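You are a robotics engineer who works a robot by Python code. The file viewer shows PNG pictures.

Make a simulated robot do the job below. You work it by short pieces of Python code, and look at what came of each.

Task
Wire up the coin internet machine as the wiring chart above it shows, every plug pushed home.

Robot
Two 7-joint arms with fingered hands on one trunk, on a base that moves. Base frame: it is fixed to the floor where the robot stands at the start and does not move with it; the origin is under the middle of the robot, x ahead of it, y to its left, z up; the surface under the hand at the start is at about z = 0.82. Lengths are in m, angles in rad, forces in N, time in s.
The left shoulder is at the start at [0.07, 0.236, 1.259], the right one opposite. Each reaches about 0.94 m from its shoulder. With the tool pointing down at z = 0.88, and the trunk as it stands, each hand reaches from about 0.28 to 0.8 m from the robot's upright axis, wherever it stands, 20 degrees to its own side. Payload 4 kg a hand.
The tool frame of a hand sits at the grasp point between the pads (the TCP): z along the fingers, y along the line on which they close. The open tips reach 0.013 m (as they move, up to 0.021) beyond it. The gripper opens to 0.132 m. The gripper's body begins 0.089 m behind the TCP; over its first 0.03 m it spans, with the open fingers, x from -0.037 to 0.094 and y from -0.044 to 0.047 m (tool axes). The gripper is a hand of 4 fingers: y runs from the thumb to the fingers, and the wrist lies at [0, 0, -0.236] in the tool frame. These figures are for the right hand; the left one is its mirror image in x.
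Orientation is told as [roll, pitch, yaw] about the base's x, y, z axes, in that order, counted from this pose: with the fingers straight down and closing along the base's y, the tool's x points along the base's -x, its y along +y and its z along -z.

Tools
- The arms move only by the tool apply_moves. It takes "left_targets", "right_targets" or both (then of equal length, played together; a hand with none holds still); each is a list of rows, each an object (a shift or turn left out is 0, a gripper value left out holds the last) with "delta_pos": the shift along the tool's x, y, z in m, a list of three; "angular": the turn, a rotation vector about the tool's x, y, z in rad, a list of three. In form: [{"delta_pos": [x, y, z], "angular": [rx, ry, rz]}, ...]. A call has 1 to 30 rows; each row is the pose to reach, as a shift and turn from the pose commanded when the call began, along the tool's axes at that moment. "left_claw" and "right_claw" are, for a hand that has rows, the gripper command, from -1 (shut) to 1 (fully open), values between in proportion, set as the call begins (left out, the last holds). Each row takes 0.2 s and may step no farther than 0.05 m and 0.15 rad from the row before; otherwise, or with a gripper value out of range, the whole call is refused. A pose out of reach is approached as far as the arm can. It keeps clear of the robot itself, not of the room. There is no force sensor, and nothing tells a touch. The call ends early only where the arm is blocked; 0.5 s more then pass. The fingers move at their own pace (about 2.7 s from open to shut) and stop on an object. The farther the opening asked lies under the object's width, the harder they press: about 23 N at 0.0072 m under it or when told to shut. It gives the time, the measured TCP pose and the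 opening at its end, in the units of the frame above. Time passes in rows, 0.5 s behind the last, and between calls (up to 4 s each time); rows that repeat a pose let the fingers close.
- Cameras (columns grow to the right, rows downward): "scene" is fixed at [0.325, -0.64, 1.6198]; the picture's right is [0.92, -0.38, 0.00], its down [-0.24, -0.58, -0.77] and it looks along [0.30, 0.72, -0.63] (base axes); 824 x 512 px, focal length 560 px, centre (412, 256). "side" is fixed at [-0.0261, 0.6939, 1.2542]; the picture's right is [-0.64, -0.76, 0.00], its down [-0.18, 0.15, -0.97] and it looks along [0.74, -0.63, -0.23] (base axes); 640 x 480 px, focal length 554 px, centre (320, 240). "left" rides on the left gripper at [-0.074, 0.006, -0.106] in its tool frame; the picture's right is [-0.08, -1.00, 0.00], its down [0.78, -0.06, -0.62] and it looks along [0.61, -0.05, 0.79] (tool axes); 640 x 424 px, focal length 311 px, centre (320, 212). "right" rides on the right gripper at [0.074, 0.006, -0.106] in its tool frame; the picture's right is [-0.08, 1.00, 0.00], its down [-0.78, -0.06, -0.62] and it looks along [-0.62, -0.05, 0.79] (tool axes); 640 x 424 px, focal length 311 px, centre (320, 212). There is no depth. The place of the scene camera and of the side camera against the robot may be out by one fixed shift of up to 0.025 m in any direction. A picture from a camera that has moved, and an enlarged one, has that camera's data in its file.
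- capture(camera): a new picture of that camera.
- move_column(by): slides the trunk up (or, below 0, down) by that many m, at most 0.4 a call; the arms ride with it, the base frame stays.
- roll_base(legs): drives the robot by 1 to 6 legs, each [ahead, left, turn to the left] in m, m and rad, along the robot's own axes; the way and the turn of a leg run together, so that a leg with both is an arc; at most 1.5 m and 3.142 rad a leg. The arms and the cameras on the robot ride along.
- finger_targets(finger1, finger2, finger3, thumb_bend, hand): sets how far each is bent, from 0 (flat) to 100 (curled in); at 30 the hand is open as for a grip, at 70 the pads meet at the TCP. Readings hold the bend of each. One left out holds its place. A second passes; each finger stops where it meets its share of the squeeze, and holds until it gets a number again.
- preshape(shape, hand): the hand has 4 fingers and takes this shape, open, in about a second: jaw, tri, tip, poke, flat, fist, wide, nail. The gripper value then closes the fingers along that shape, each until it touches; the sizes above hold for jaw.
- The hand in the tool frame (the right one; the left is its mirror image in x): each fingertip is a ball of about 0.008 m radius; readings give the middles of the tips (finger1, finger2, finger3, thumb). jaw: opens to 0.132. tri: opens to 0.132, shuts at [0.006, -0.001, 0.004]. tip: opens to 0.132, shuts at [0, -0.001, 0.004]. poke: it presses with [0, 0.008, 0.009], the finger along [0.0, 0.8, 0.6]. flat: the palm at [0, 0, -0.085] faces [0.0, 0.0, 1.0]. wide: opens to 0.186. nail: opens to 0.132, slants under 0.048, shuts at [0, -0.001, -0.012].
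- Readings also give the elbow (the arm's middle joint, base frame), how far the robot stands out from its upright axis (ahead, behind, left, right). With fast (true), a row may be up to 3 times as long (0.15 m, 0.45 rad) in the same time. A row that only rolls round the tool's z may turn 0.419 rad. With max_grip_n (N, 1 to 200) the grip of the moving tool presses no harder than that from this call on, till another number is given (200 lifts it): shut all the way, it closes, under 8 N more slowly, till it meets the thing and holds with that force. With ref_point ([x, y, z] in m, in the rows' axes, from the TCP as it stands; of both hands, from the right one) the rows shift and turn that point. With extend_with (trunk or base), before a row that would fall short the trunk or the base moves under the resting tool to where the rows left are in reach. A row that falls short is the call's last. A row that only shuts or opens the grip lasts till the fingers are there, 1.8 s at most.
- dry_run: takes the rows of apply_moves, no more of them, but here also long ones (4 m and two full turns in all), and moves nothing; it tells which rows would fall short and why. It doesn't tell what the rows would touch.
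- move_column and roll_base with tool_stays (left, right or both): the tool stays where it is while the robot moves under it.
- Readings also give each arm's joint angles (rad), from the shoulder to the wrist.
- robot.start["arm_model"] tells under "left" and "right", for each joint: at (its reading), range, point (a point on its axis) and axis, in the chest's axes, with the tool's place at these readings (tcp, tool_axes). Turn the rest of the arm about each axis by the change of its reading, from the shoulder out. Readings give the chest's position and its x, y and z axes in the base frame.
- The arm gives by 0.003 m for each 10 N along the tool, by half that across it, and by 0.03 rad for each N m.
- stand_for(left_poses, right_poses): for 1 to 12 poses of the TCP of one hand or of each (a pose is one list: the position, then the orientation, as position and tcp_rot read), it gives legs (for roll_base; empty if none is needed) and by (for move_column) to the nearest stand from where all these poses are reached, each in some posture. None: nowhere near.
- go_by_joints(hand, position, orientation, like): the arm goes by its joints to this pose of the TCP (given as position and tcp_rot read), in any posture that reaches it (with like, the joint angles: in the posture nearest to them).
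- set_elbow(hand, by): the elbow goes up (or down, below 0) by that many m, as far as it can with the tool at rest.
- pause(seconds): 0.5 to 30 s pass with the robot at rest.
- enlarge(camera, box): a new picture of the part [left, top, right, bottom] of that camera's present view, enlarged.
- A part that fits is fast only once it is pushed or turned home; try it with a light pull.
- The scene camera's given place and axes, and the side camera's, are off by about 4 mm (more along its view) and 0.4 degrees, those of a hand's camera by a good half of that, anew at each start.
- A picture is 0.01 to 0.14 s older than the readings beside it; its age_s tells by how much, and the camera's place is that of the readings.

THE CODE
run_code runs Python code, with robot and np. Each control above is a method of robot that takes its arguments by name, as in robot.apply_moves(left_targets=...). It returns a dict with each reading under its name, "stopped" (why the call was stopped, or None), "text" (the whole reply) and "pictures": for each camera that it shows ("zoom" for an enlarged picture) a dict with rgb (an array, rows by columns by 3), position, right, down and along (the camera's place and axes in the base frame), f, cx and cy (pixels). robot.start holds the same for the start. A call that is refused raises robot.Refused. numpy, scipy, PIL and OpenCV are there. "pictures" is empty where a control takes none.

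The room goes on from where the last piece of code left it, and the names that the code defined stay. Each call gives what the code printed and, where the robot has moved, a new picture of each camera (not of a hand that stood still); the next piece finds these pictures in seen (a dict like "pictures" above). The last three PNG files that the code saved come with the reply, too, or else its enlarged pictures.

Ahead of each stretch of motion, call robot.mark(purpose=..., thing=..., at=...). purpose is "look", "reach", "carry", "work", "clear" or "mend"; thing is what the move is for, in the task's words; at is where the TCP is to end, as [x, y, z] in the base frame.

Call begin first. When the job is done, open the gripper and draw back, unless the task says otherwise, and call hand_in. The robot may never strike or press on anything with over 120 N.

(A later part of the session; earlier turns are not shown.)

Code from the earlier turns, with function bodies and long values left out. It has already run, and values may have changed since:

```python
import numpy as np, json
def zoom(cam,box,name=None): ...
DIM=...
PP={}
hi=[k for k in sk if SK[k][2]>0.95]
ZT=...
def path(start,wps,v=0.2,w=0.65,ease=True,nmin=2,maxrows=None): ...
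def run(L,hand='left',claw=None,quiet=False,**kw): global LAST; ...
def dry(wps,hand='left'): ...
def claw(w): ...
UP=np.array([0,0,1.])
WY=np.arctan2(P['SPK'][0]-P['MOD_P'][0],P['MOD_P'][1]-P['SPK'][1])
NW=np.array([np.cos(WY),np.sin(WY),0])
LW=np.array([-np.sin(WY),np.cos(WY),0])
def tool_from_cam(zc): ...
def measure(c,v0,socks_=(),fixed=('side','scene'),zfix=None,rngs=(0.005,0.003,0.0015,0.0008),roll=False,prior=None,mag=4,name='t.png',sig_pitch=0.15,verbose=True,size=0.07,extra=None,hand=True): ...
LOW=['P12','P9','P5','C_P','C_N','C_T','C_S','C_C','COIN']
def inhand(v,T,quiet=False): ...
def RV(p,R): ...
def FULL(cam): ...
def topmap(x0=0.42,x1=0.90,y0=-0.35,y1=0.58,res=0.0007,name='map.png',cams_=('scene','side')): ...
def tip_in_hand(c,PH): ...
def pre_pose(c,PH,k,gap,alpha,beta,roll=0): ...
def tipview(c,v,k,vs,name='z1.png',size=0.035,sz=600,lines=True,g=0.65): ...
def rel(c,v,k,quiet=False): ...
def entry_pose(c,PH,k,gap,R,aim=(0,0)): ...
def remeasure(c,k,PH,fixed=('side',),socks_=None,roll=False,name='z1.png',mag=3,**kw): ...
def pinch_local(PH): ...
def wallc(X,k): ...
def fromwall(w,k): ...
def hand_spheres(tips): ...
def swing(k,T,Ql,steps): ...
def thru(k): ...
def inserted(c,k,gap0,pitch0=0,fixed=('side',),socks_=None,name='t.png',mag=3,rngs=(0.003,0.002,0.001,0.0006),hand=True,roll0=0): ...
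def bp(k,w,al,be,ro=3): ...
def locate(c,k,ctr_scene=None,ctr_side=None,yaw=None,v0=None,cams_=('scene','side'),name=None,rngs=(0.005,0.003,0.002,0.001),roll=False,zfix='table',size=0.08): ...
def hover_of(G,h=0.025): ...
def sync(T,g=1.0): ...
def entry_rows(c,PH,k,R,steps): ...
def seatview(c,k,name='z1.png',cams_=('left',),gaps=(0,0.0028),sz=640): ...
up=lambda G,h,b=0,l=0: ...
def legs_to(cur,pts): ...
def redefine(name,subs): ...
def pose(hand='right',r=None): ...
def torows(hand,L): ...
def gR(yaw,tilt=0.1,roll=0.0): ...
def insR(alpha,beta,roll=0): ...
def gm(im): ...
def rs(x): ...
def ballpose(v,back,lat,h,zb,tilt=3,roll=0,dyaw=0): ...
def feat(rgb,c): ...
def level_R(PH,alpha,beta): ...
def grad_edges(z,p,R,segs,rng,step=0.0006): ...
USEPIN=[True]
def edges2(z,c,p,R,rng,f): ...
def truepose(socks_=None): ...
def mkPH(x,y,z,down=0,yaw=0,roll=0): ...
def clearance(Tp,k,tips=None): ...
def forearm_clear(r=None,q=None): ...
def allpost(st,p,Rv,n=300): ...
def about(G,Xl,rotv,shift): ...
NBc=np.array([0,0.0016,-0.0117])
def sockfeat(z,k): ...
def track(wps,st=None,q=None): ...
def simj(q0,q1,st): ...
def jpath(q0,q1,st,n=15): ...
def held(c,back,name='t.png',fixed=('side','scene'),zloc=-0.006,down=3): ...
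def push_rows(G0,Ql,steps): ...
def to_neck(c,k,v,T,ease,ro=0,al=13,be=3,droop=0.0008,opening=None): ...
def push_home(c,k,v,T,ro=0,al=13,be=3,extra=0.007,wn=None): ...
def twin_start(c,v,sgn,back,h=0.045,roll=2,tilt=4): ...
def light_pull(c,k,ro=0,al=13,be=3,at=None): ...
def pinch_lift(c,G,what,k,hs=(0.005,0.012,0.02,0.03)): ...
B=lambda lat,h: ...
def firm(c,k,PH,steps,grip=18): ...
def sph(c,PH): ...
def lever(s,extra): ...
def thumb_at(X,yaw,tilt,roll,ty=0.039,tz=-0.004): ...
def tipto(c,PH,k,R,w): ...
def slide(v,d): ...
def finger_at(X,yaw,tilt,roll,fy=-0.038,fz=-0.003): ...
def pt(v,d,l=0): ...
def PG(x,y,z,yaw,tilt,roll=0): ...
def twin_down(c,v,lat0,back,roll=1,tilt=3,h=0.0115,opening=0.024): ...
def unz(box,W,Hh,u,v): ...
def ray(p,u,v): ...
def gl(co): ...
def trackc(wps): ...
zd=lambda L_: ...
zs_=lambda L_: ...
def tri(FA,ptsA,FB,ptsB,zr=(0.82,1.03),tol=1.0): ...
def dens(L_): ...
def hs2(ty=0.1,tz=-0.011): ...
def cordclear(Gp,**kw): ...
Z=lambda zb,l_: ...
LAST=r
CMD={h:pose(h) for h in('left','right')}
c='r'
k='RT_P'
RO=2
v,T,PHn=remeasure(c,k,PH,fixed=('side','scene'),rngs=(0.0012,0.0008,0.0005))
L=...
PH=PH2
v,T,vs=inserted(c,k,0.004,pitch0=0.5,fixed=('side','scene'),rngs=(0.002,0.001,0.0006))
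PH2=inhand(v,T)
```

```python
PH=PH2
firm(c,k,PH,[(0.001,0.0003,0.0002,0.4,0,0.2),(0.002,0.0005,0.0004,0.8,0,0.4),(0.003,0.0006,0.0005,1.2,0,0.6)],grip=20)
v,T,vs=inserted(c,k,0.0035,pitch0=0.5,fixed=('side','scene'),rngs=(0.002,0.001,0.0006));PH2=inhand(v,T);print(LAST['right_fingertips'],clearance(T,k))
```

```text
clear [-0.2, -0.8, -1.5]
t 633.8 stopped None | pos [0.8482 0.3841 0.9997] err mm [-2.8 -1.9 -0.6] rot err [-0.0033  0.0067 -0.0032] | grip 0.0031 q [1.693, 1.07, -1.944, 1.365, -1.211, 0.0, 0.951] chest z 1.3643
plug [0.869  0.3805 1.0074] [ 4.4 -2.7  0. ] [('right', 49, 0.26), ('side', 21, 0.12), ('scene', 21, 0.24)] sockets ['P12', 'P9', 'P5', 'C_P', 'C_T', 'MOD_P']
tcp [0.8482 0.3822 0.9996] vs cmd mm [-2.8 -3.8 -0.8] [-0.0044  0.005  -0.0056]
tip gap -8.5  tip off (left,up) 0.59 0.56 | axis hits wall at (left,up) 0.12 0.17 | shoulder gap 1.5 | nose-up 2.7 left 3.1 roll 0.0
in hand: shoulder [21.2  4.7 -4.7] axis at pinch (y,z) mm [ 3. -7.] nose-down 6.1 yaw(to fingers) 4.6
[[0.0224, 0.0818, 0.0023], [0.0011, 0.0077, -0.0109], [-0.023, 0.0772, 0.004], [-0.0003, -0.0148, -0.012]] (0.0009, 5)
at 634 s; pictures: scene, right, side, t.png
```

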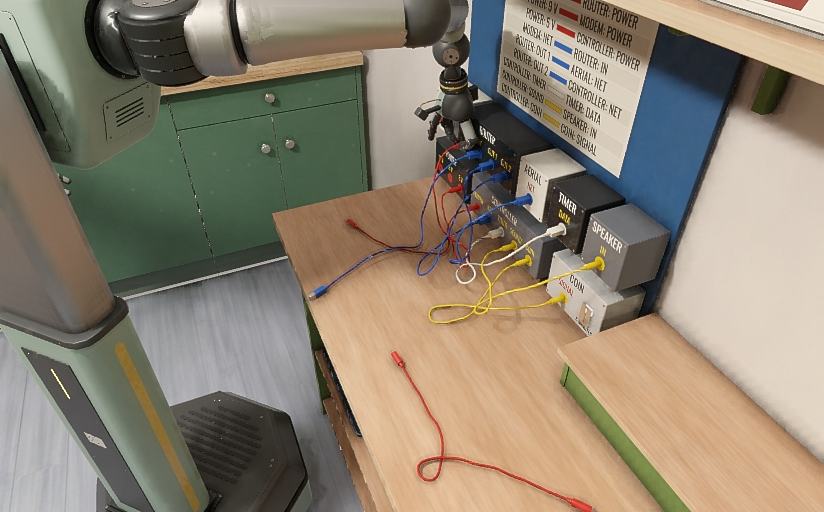

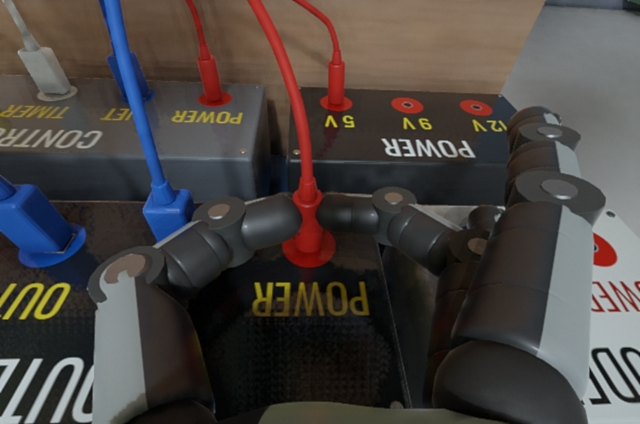

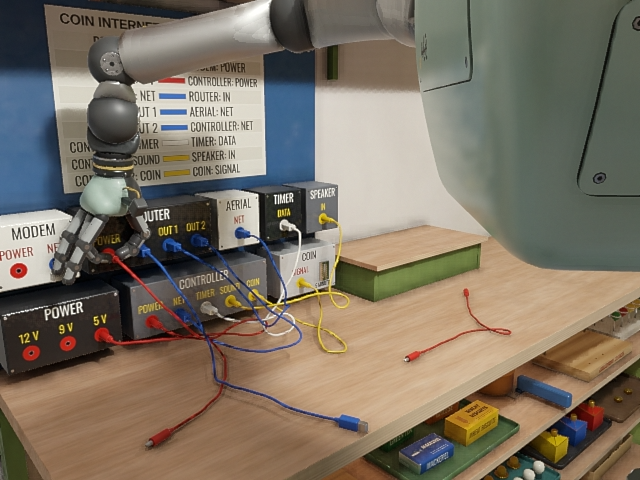

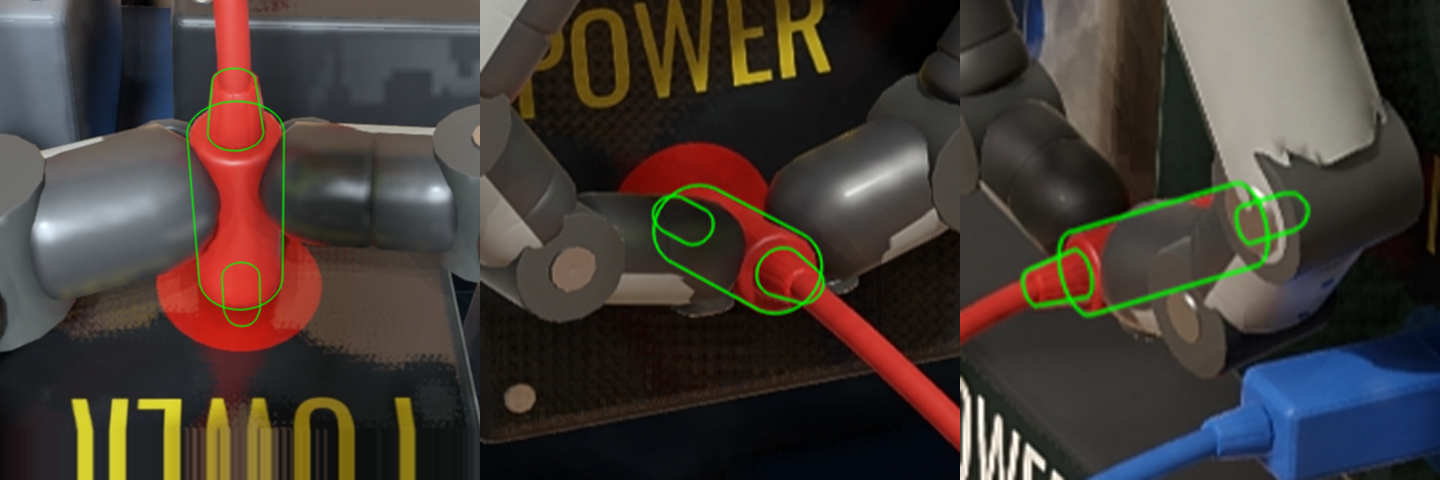

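```python
RO=0;v[3]=WY+np.radians(0.5);v[4]=np.radians(-1);v,T=to_neck(c,k,v,T,0.003,ro=RO,al=8,opening=0.020)
```

```text
t 637.2 stopped None | pos [0.8354 0.381  0.9945] err mm [ 0.2 -0.2  0.1] rot err [ 0.0012 -0.0023 -0.0007] | grip 0.0206 q [1.681, 1.068, -1.932, 1.405, -1.246, -0.031, 1.073] chest z 1.3647
plug [0.8695 0.3805 1.0073] [-1.3 -3.2  0. ] [('right', 63, 0.07), ('side', 22, 0.22), ('scene', 14, 0.33)] sockets ['P12', 'P9', 'P5', 'C_P', 'C_T', 'C_S', 'RT_P']
tcp [0.8354 0.3799 0.9948] vs cmd mm [ 0.2 -1.3  0.4] [ 0.0008 -0.0049  0.0025]
tip gap -9.0  tip off (left,up) -0.48 0.62 | axis hits wall at (left,up) -0.07 0.12 | shoulder gap 1.0 | nose-up 3.2 left -2.6 roll 0.0
in hand: shoulder [35.5  2.  -7.5] axis at pinch (y,z) mm [ -1.6 -10.7] nose-down 5.1 yaw(to fingers) 5.8
ball line [-36.7  -1.5  -0.9] neck [-35.6   1.6  -1.9]
at 637 s; pictures: scene, right, side, t.png
```

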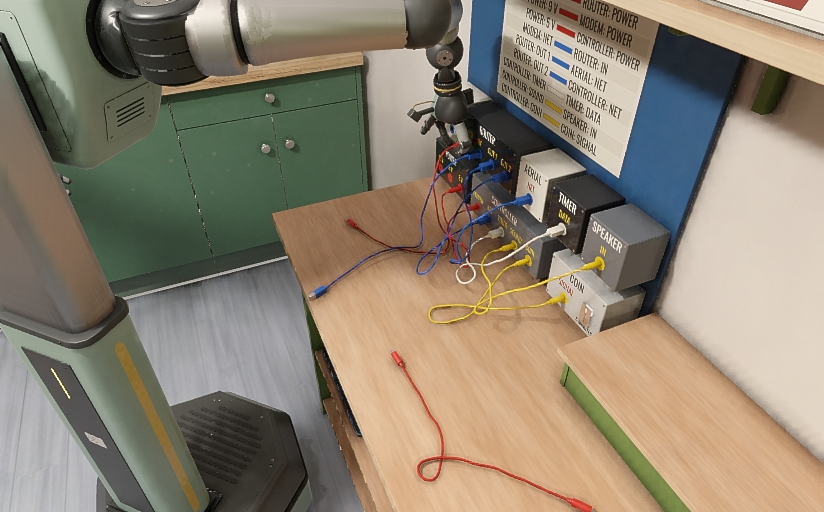

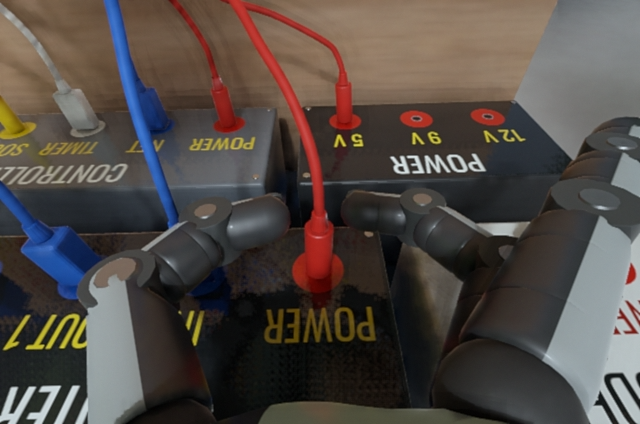

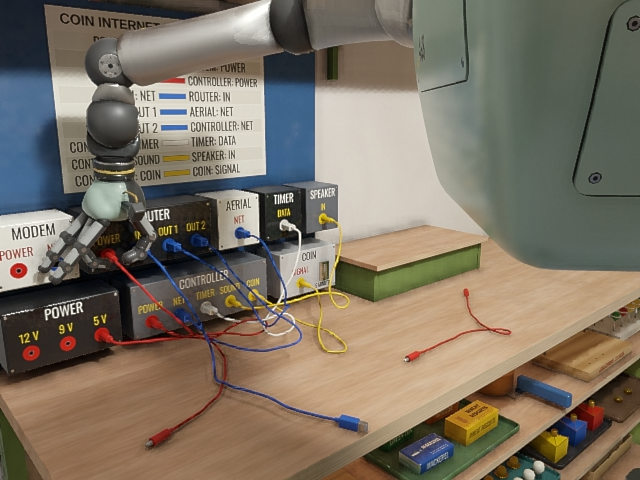

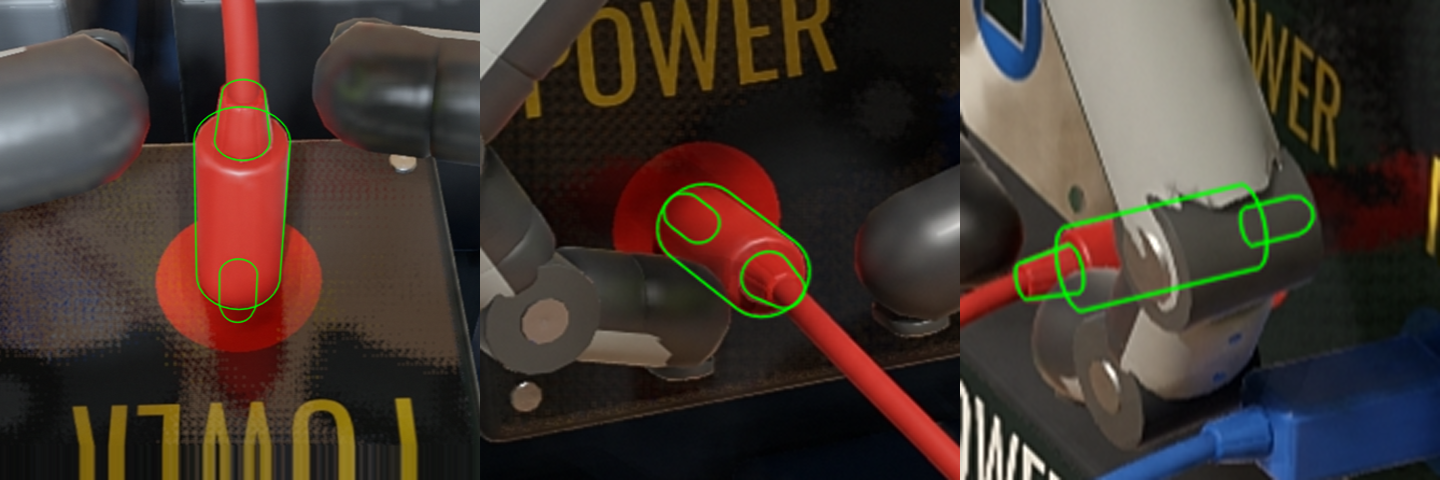

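```python
T=push_home(c,k,v,T,ro=RO,al=8,extra=0.0075);print(forearm_clear()[1])
```

```text
t 639.5 stopped None | pos [0.8378 0.3824 0.9941] err mm [-7.   0.8 -1.1] rot err [-0.0035  0.0074 -0.0002] | grip 0.0009 q [1.672, 1.047, -1.932, 1.36, -1.25, -0.009, 1.049] chest z 1.3648
right RT_P (array([ 0. , -0. , -0.1]), 48, 0.04)
ball line [-34.3  -0.3  -1.3] [[0.0241, 0.0893, -0.0005], [-0.0002, 0.006, -0.0113], [-0.0224, 0.0855, 0.0], [-0.0003, -0.0111, -0.0134]]
0.10605988925740234
at 639 s; pictures: scene, right, side, a.png
```

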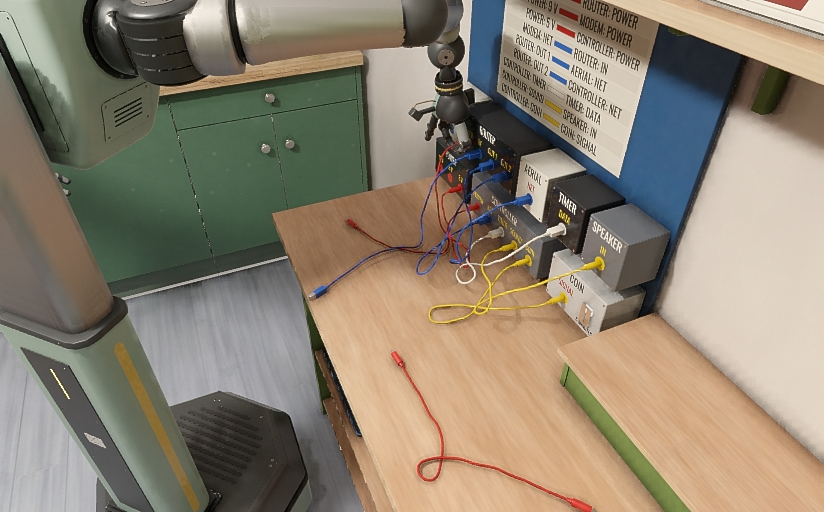

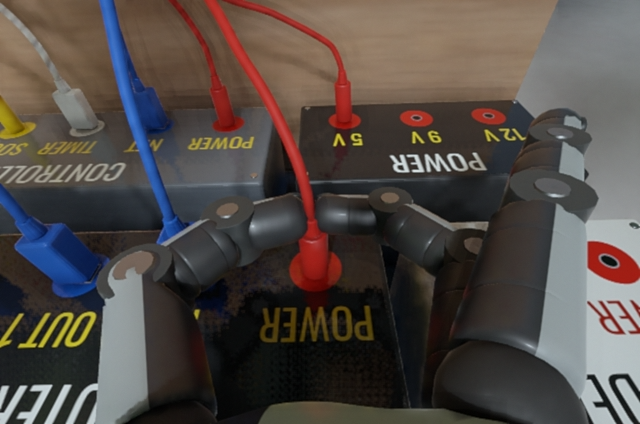

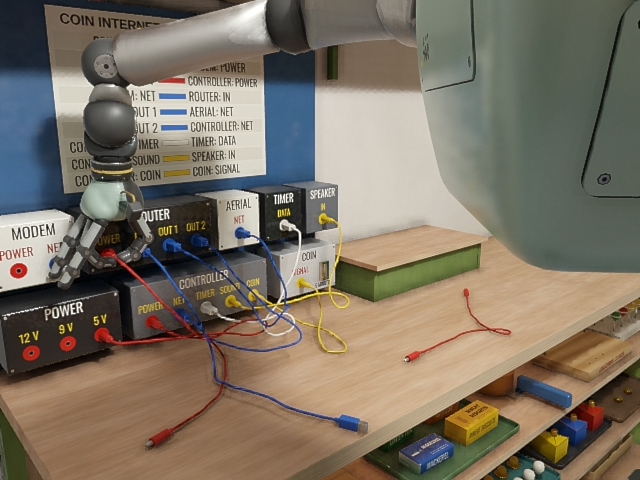

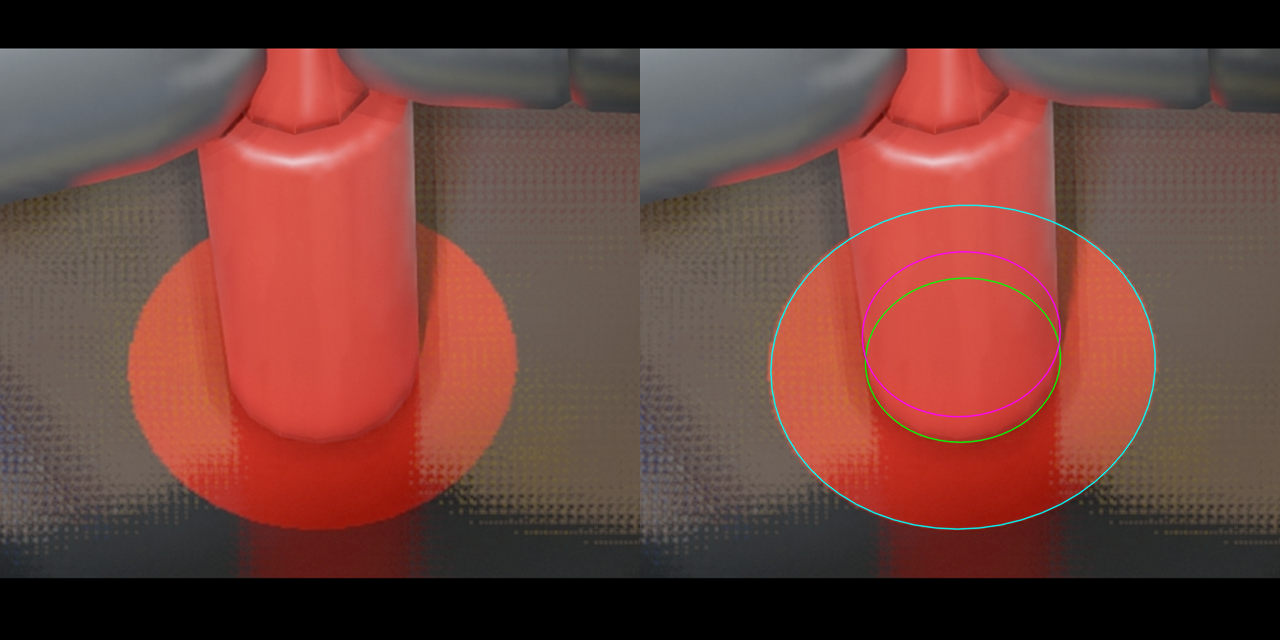

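```python
G0=light_pull(c,k,ro=RO,al=8)
seatview(c,k,'a.png');T=truepose();print(np.round(wallc(T[0]+T[1]@NBc,k)*1e3,1))
USEPIN[0]=True
locate('r','R1b',ctr_side=(161,436),yaw=120)
a=zoom('side',[90,280,320,460],'z2.png');a=zoom('scene',[335,170,505,285],'z1.png')
```

```text
right RT_P (array([-0., -0., -0.]), 49, 0.05)
[-35.5  -0.1  -1.3]
R1b [0.5888 0.4402 0.8257] [105.9   0.8  -0. ] [(42, 0.16), (89, 0.06)]
at 640 s; pictures: scene, side, a.png, z2.png, z1.png
```

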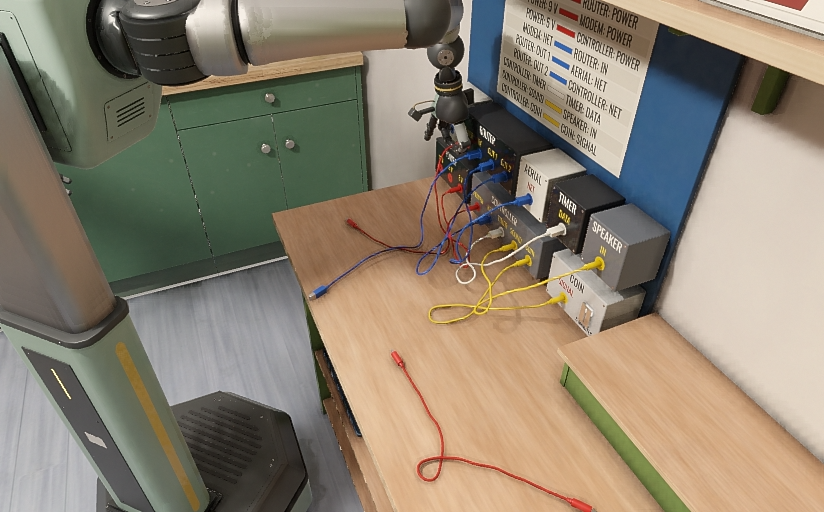

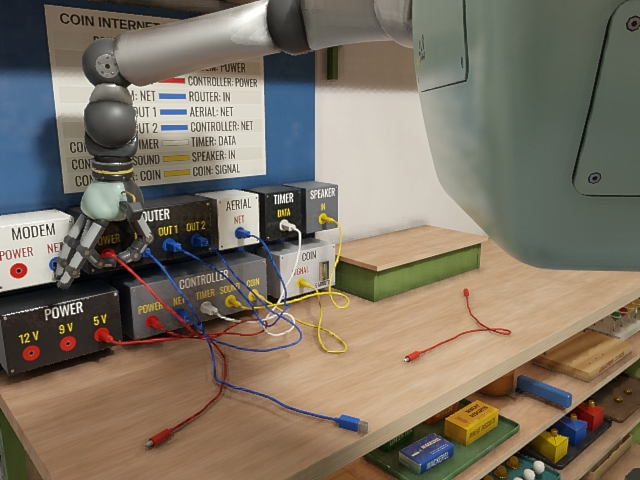

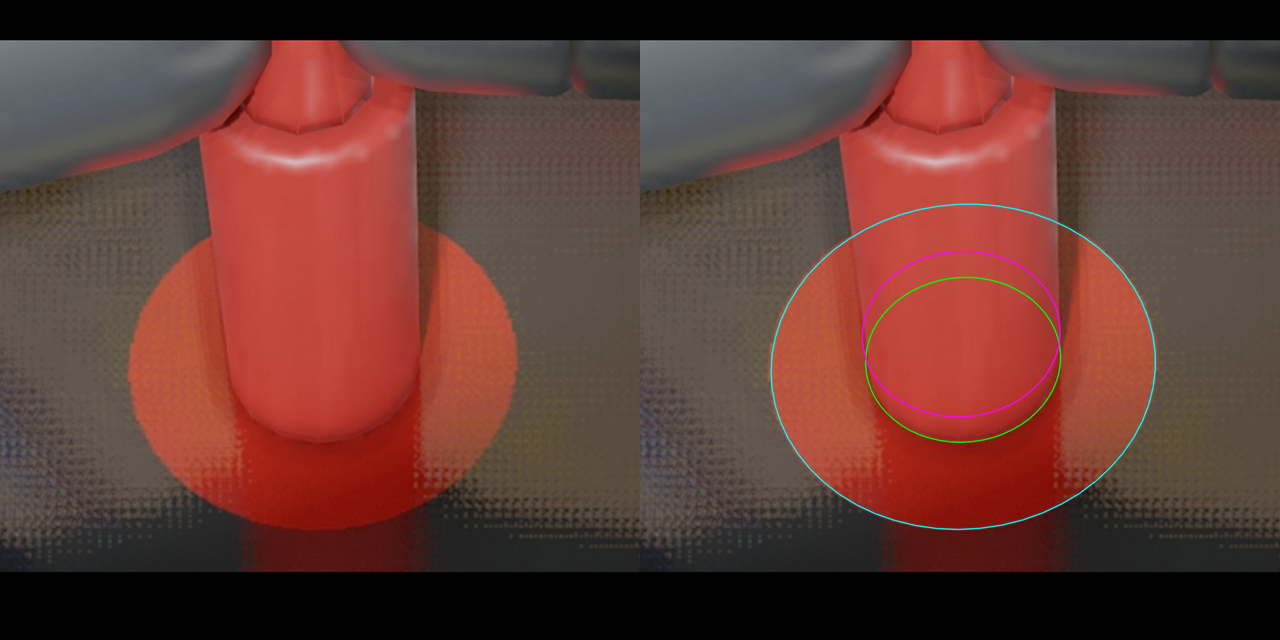

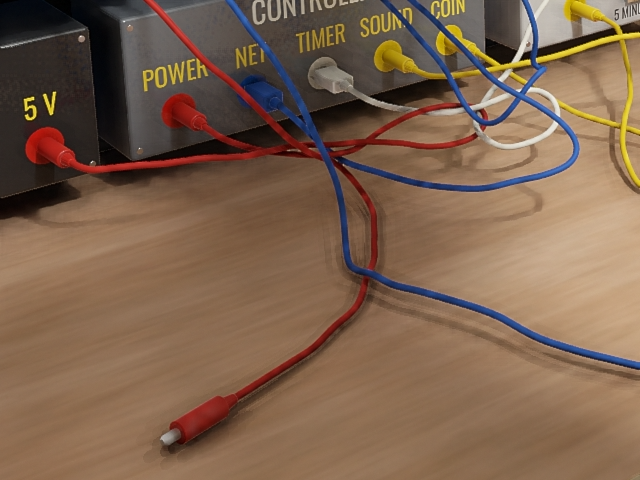

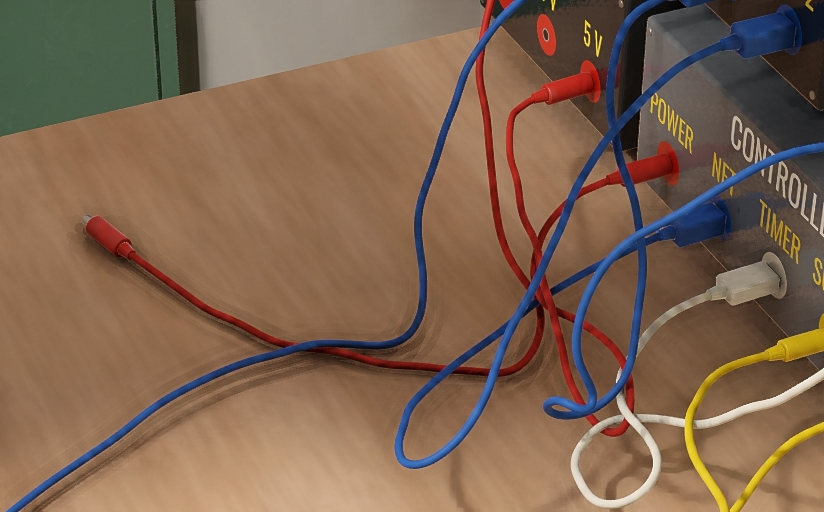

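```python
k='P12';v=PP['R1b'].copy();v[4]=0
H=ballpose(v,0.0238,0,0.035,-0.012,5,3,dyaw=1.5);G=ballpose(v,0.0238,0,0.009,-0.012,5,3,dyaw=1.5)
W=[up(G0,0.022,0.012),PG(0.745,0.41,1.03,28,7,3),PG(0.635,0.425,0.96,80,5,3),H];t_=dry(W+[G]);print(t_[:100],trackc(W))
robot.mark(purpose='clear',thing='red plug in ROUTER POWER socket',at=W[0][0].tolist())
run([G0]*2+[up(G0,0.008,0.003),up(G0,0.02,0.01)],claw=claw(0.025),max_grip_n=200,quiet=True)
robot.mark(purpose='reach',thing='other plug of the ROUTER POWER lead',at=G[0].tolist())
run(path(CMD['right'],W[1:],v=0.16,w=0.65))
v,T,vs=measure(c,v,LOW+hi,zfix=ZT+DIM[c][2]/2,mag=3)
```

```text
every row is in reach
right fingertips at the last pose, as now bent (base frame): [[0.514, 0.37, 0. (array([ 1.41,  0.97, -2.07,  1.82, -0.9 , -0.16, -0.28]), 'margin', np.float64(0.19), 'shelf', 0.093, 0.164)
t 646.4 stopped None | pos [0.592  0.4179 0.8431] err mm [-1.4  0.1 -0.1] rot err [ 0.0026  0.0013 -0.0022] | grip 0.0246 q [1.44, 0.988, -2.107, 1.85, -0.888, -0.159, -0.276] chest z 1.363
plug [0.5885 0.4403 0.8259] [106.8  -0.4  -0. ] [('right', 115, 0.11), ('side', 91, 0.06), ('scene', 39, 0.15)] sockets []
tcp [0.5932 0.4175 0.8451] vs cmd mm [-0.2 -0.3  2. ] [ 0.0015  0.0021 -0.002 ]
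at 646 s; pictures: scene, right, side, t.png
```

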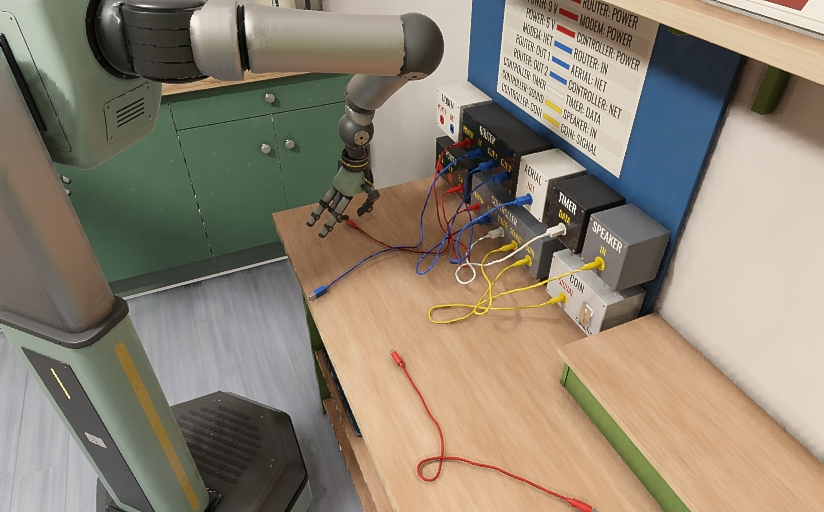

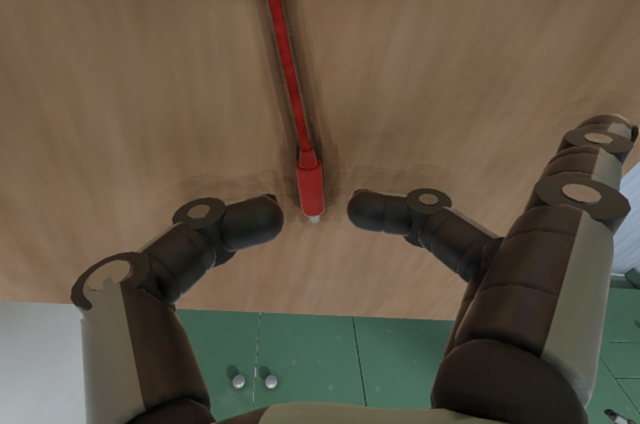

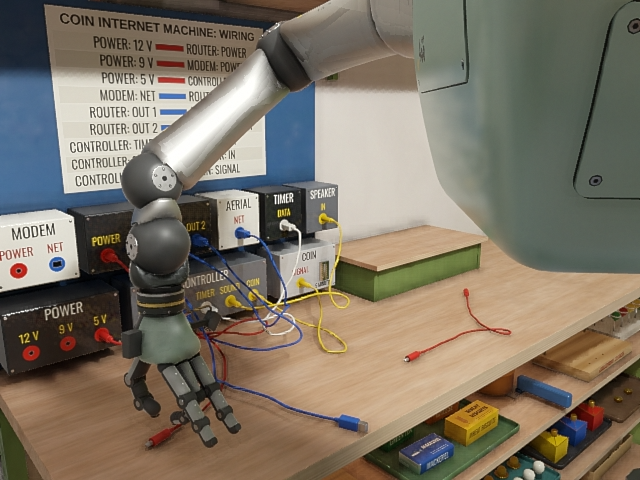

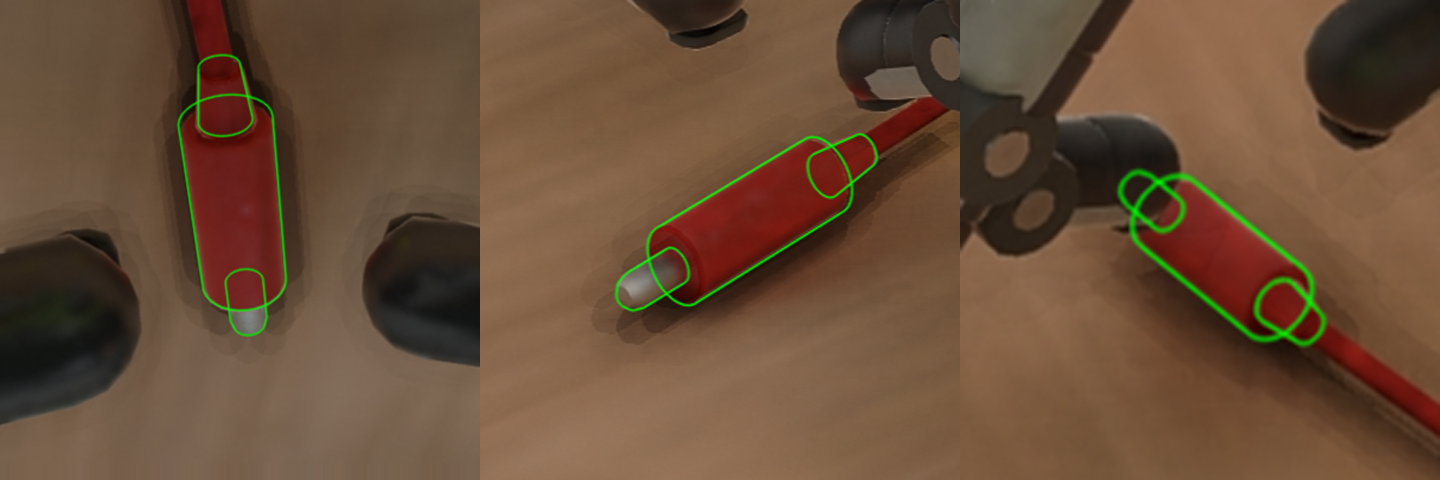

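```python
sync(T,0.5);v[4]=0
G=ballpose(v,0.0238,0,0.0092,-0.012,5.5,3,dyaw=1.5)
run(path(CMD['right'],[G],v=0.04,nmin=4))
pinch_lift(c,G,'red plug',k)
v,T,PH=held(c,0.0238,zloc=-0.0055,down=5)
```

```text
t 648.0 stopped None | pos [0.5913 0.4186 0.8175] err mm [-2.1  0.5  0.1] rot err [-0.0012  0.0042  0.0019] | grip 0.0246 q [1.381, 0.96, -2.114, 1.789, -0.826, -0.166, -0.328] chest z 1.363
t 651.4 stopped None | pos [0.5921 0.4177 0.8484] err mm [-1.3 -0.4  1. ] rot err [-0.0022  0.0039 -0.0011] | grip 0.0068 q [1.435, 0.998, -2.089, 1.857, -0.894, -0.161, -0.298] chest z 1.363
[[0.0221, 0.0861, 0.0003], [0.0007, 0.0098, -0.0114], [-0.0232, 0.0828, 0.0022], [-0.0002, -0.0146, -0.0134]] [16.0, 74.0, 21.0, 89.0]
plug [0.5881 0.4404 0.8551] [107.    0.8   0. ] [('right', 87, 0.24), ('side', 64, 0.1), ('scene', 30, 0.4)] sockets []
tcp [0.593  0.4158 0.8494] vs cmd mm [-0.5 -2.3  2. ] [-0.0009  0.0033 -0.0006]
in hand: shoulder [25.3  2.7 -3.5] axis at pinch (y,z) mm [ 2.1 -6.3] nose-down 6.2 yaw(to fingers) 1.4
at 651 s; pictures: scene, right, side, t.png
```

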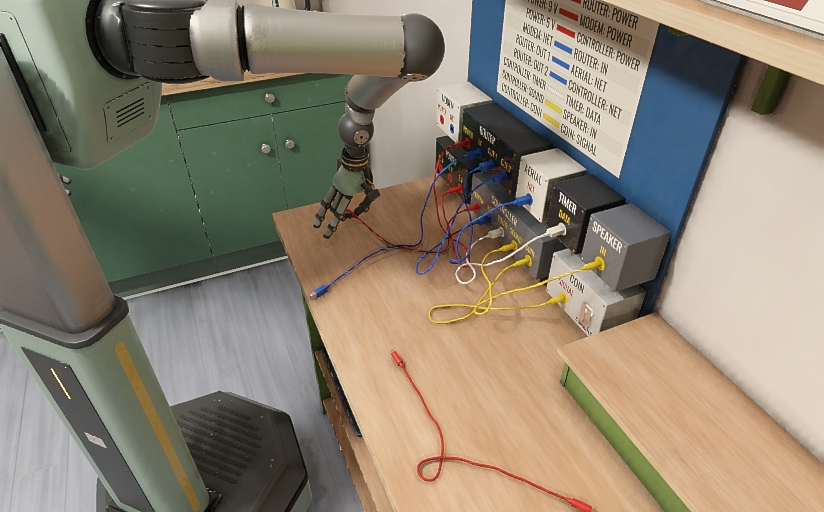

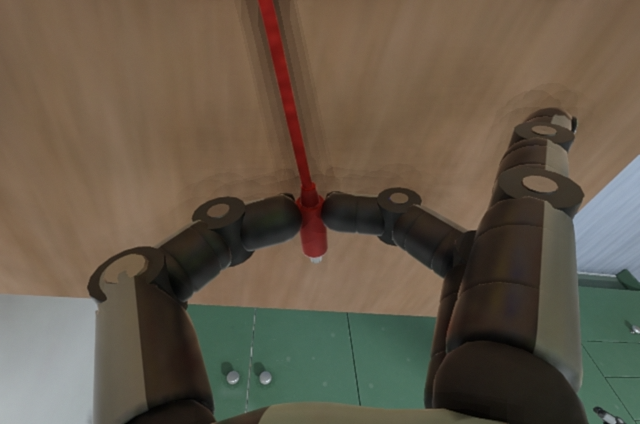

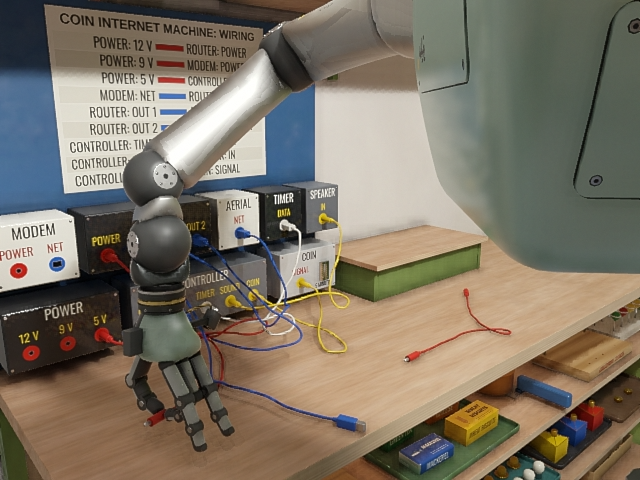

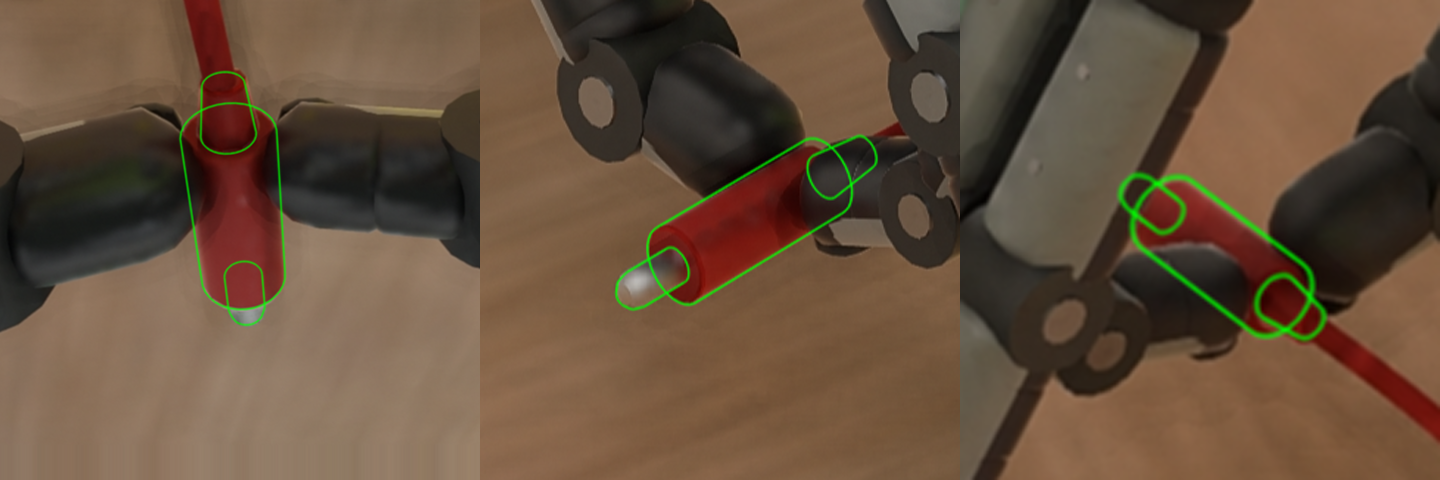

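```python
PH=mkPH(24.5,2.4,-5,4,0.5,0);RO=3;Rk=insR(8,3,RO);PRE=entry_pose(c,PH,k,0.010,Rk);print(clearance(PRE,k))
W=[PG(0.605,0.485,0.862,85,6,4),PG(0.67,0.53,0.868,50,7,4),PG(0.75,0.53,0.868,18,8,3)]
t_=dry(W+[PRE]);print(t_[:100]);print(trackc(W+[PRE]))
if t_.startswith('every'):
    run(path(CMD['right'],W,v=0.10,w=0.55))
    v,T,PH=held(c,0.0245,zloc=-0.005,down=4)
```

```text
(0.0156, 12)
every row is in reach
right fingertips at the last pose, as now bent (base frame): [[0.794, 0.598, 0
(array([ 1.33,  0.62, -1.82,  0.88, -1.03,  0.  ,  1.04]), 'margin', np.float64(0.43), 'shelf', 0.163, 0.196)
t 655.4 stopped None | pos [0.7484 0.5303 0.8681] err mm [-1.6  0.3  0.1] rot err [-0.0012  0.0043 -0.0038] | grip 0.0068 q [1.339, 0.74, -1.789, 1.271, -1.044, -0.143, 1.021] chest z 1.3635
plug [0.772  0.5336 0.8759] [16.6 -1.6  0. ] [('right', 91, 0.3), ('side', 48, 0.2), ('scene', 24, 0.35)] sockets ['P12', 'P5']
tcp [0.7489 0.5292 0.868 ] vs cmd mm [-1.1 -0.8  0. ] [ 0.0005  0.0048 -0.0038]
in hand: shoulder [24.2  2.4 -4.8] axis at pinch (y,z) mm [ 2.  -7.4] nose-down 6.1 yaw(to fingers) 1.1
at 655 s; pictures: scene, right, side, t.png
```

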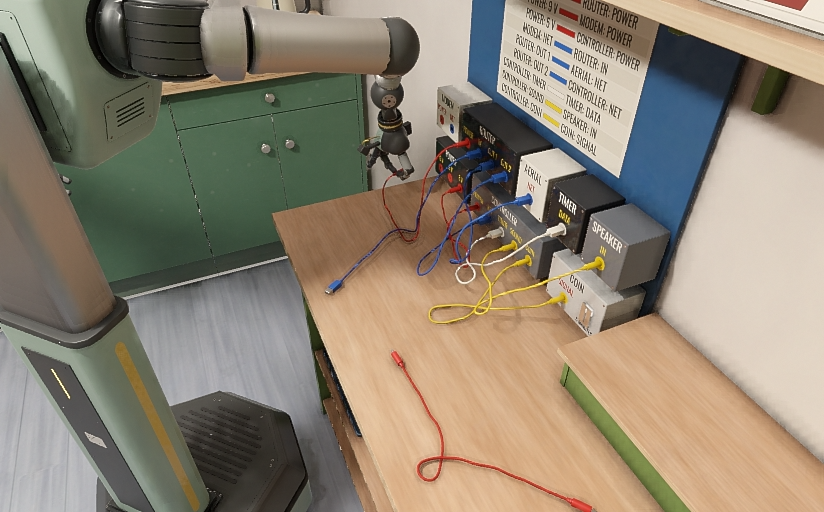

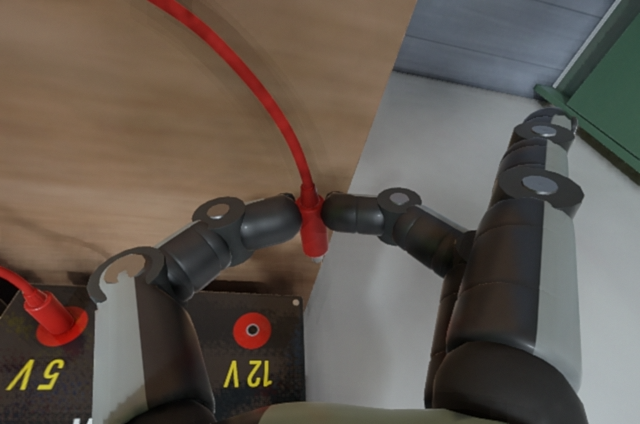

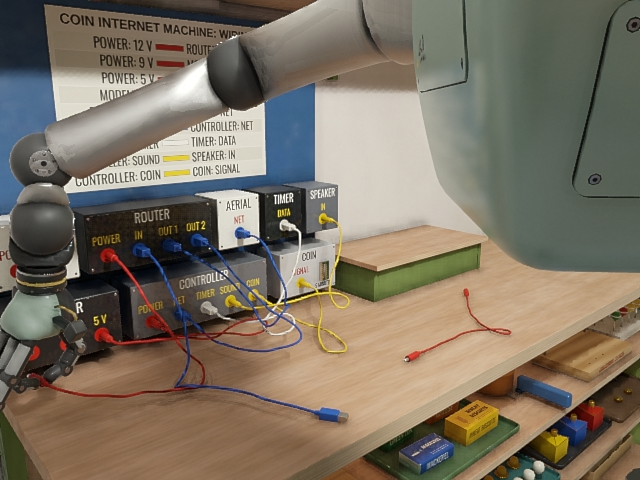

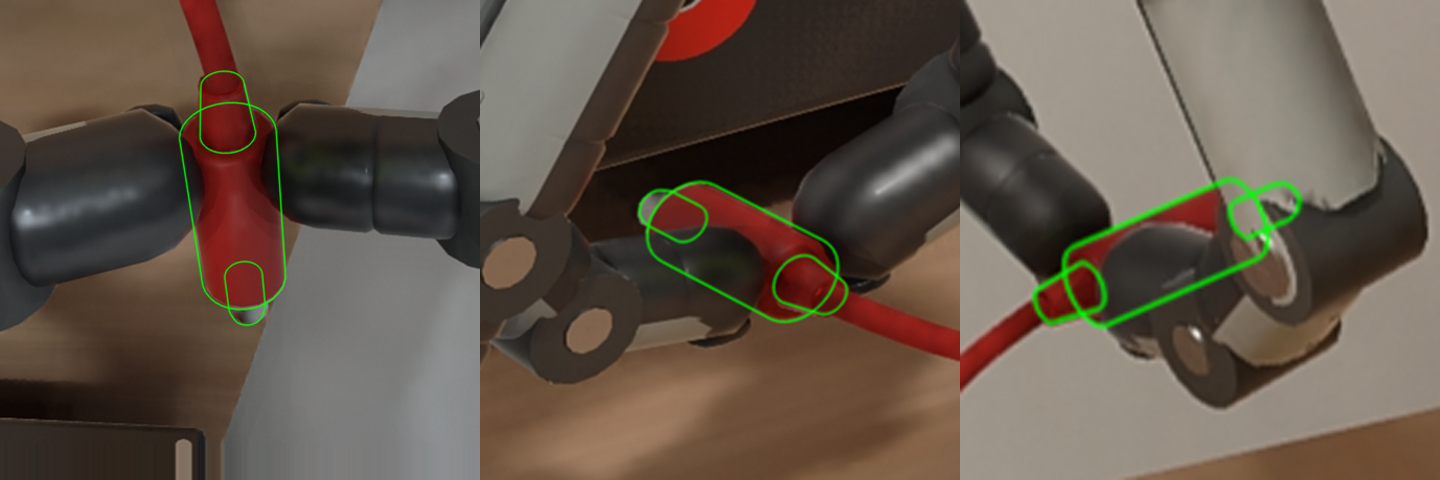

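```python
PH=mkPH(24.2,2.3,-5,5.5,-0.3,0);PRE=entry_pose(c,PH,k,0.009,Rk)
run(path(CMD['right'],[(PRE[0]-NW*0.03+UP*0.002+LW*0.005,insR(8,7,RO)),PRE],v=0.08,w=0.5))
v,T,PH=remeasure(c,k,PH,fixed=('side','scene'),rngs=(0.002,0.0012,0.0012,0.0008,0.0005))
```

```text
t 657.2 stopped None | pos [0.8243 0.5128 0.8624] err mm [-0.9  0.3 -0.9] rot err [-0.0042  0.0052  0.    ] | grip 0.0068 q [1.335, 0.656, -1.808, 0.923, -1.042, -0.017, 1.04] chest z 1.3625
plug [0.8469 0.5115 0.8716] [ 3.9 -3.6  0. ] [('right', 76, 0.07), ('side', 29, 0.1), ('scene', 16, 0.35)] sockets ['P12', 'P9']
tcp [0.8244 0.5123 0.8629] vs cmd mm [-0.8 -0.1 -0.4] [-0.005   0.0044 -0.0003]
in hand: shoulder [23.4  2.1 -5.7] axis at pinch (y,z) mm [ 2.  -7.4] nose-down 4.1 yaw(to fingers) 0.1
tip gap 10.7  tip off (left,up) -0.55 -0.08 | axis hits wall at (left,up) -0.06 0.59 | shoulder gap 20.7 | nose-up 3.6 left 2.6 roll 0.0
at 657 s; pictures: scene, right, side, z1.png
```

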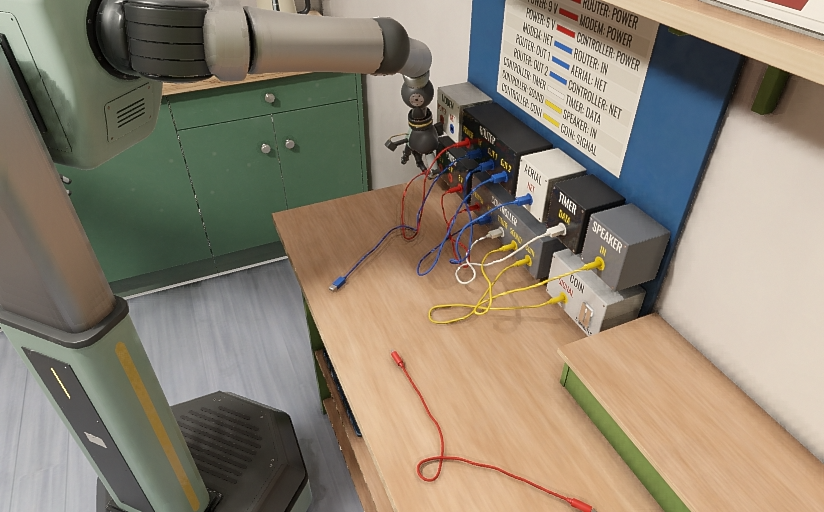

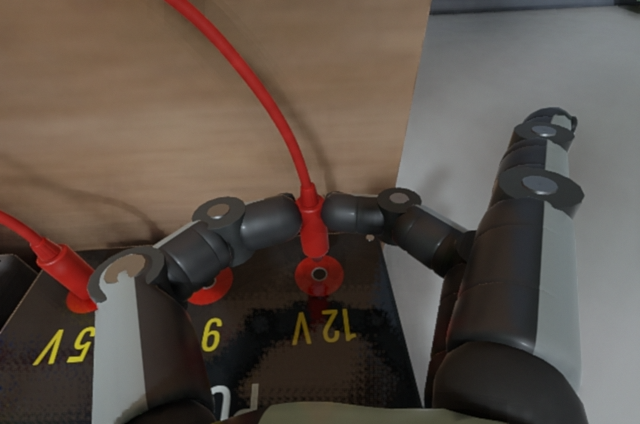

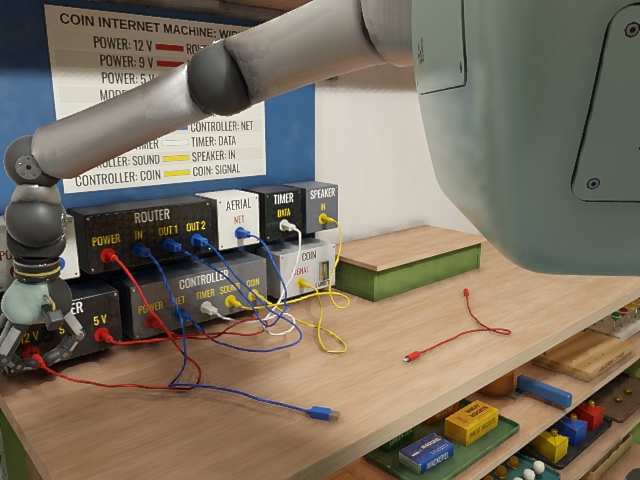

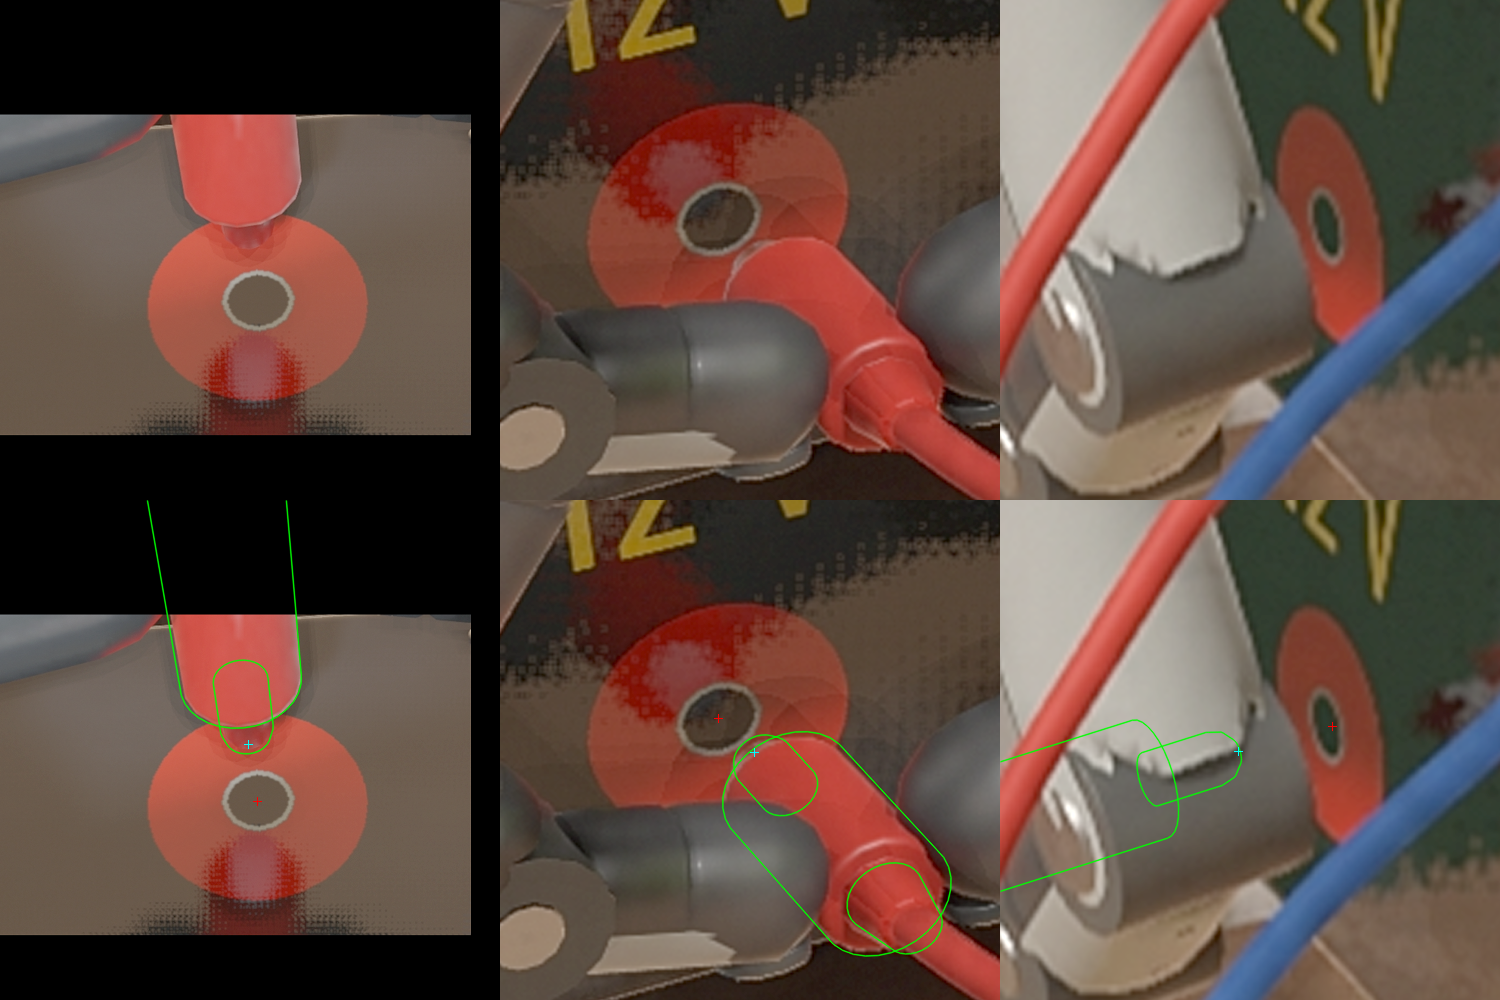

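```python
sync(T,0.7)
L=[tipto(c,PH,k,insR(a_,b_,RO),w_) for a_,b_,w_ in((8,2.5,[-0.0078,-0.0002,0.0002]),(8,1.8,[-0.0045,0,0.0004]),(8,1.5,[-0.0015,0,0.0004]))]
print([clearance(l,k) for l in L]);run(L)
v,T,PHn=remeasure(c,k,PH,fixed=('side',),rngs=(0.0012,0.0008,0.0005))
print(np.round(wallc(T[0]+T[1]@tip_in_hand(c,PH),k)*1e3,1))
```

```text
[(0.0125, 5), (0.0082, 4), (0.0048, 4)]
t 658.3 stopped None | pos [0.8333 0.5152 0.8635] err mm [-0.3  1.2  0.3] rot err [0.0001 0.0014 0.0027] | grip 0.0068 q [1.333, 0.634, -1.806, 0.864, -1.04, 0.0, 1.033] chest z 1.3625
plug [0.857  0.5127 0.8732] [ 3.1 -6.8 -0. ] [('right', 67, 0.06), ('side', 24, 0.19)] sockets ['P12', 'P5']
tcp [0.8332 0.514  0.8635] vs cmd mm [-0.4  0.   0.3] [0.0015 0.0005 0.0036]
in hand: shoulder [24.8  2.  -6.4] axis at pinch (y,z) mm [ 2.2 -6.9] nose-down 1.2 yaw(to fingers) -0.5
tip gap 0.6  tip off (left,up) 0.34 2.11 | axis hits wall at (left,up) 0.36 2.18 | shoulder gap 10.5 | nose-up 6.8 left 1.8 roll -0.0
[-1.9  0.1  0.7]
at 658 s; pictures: scene, right, side, z1.png
```

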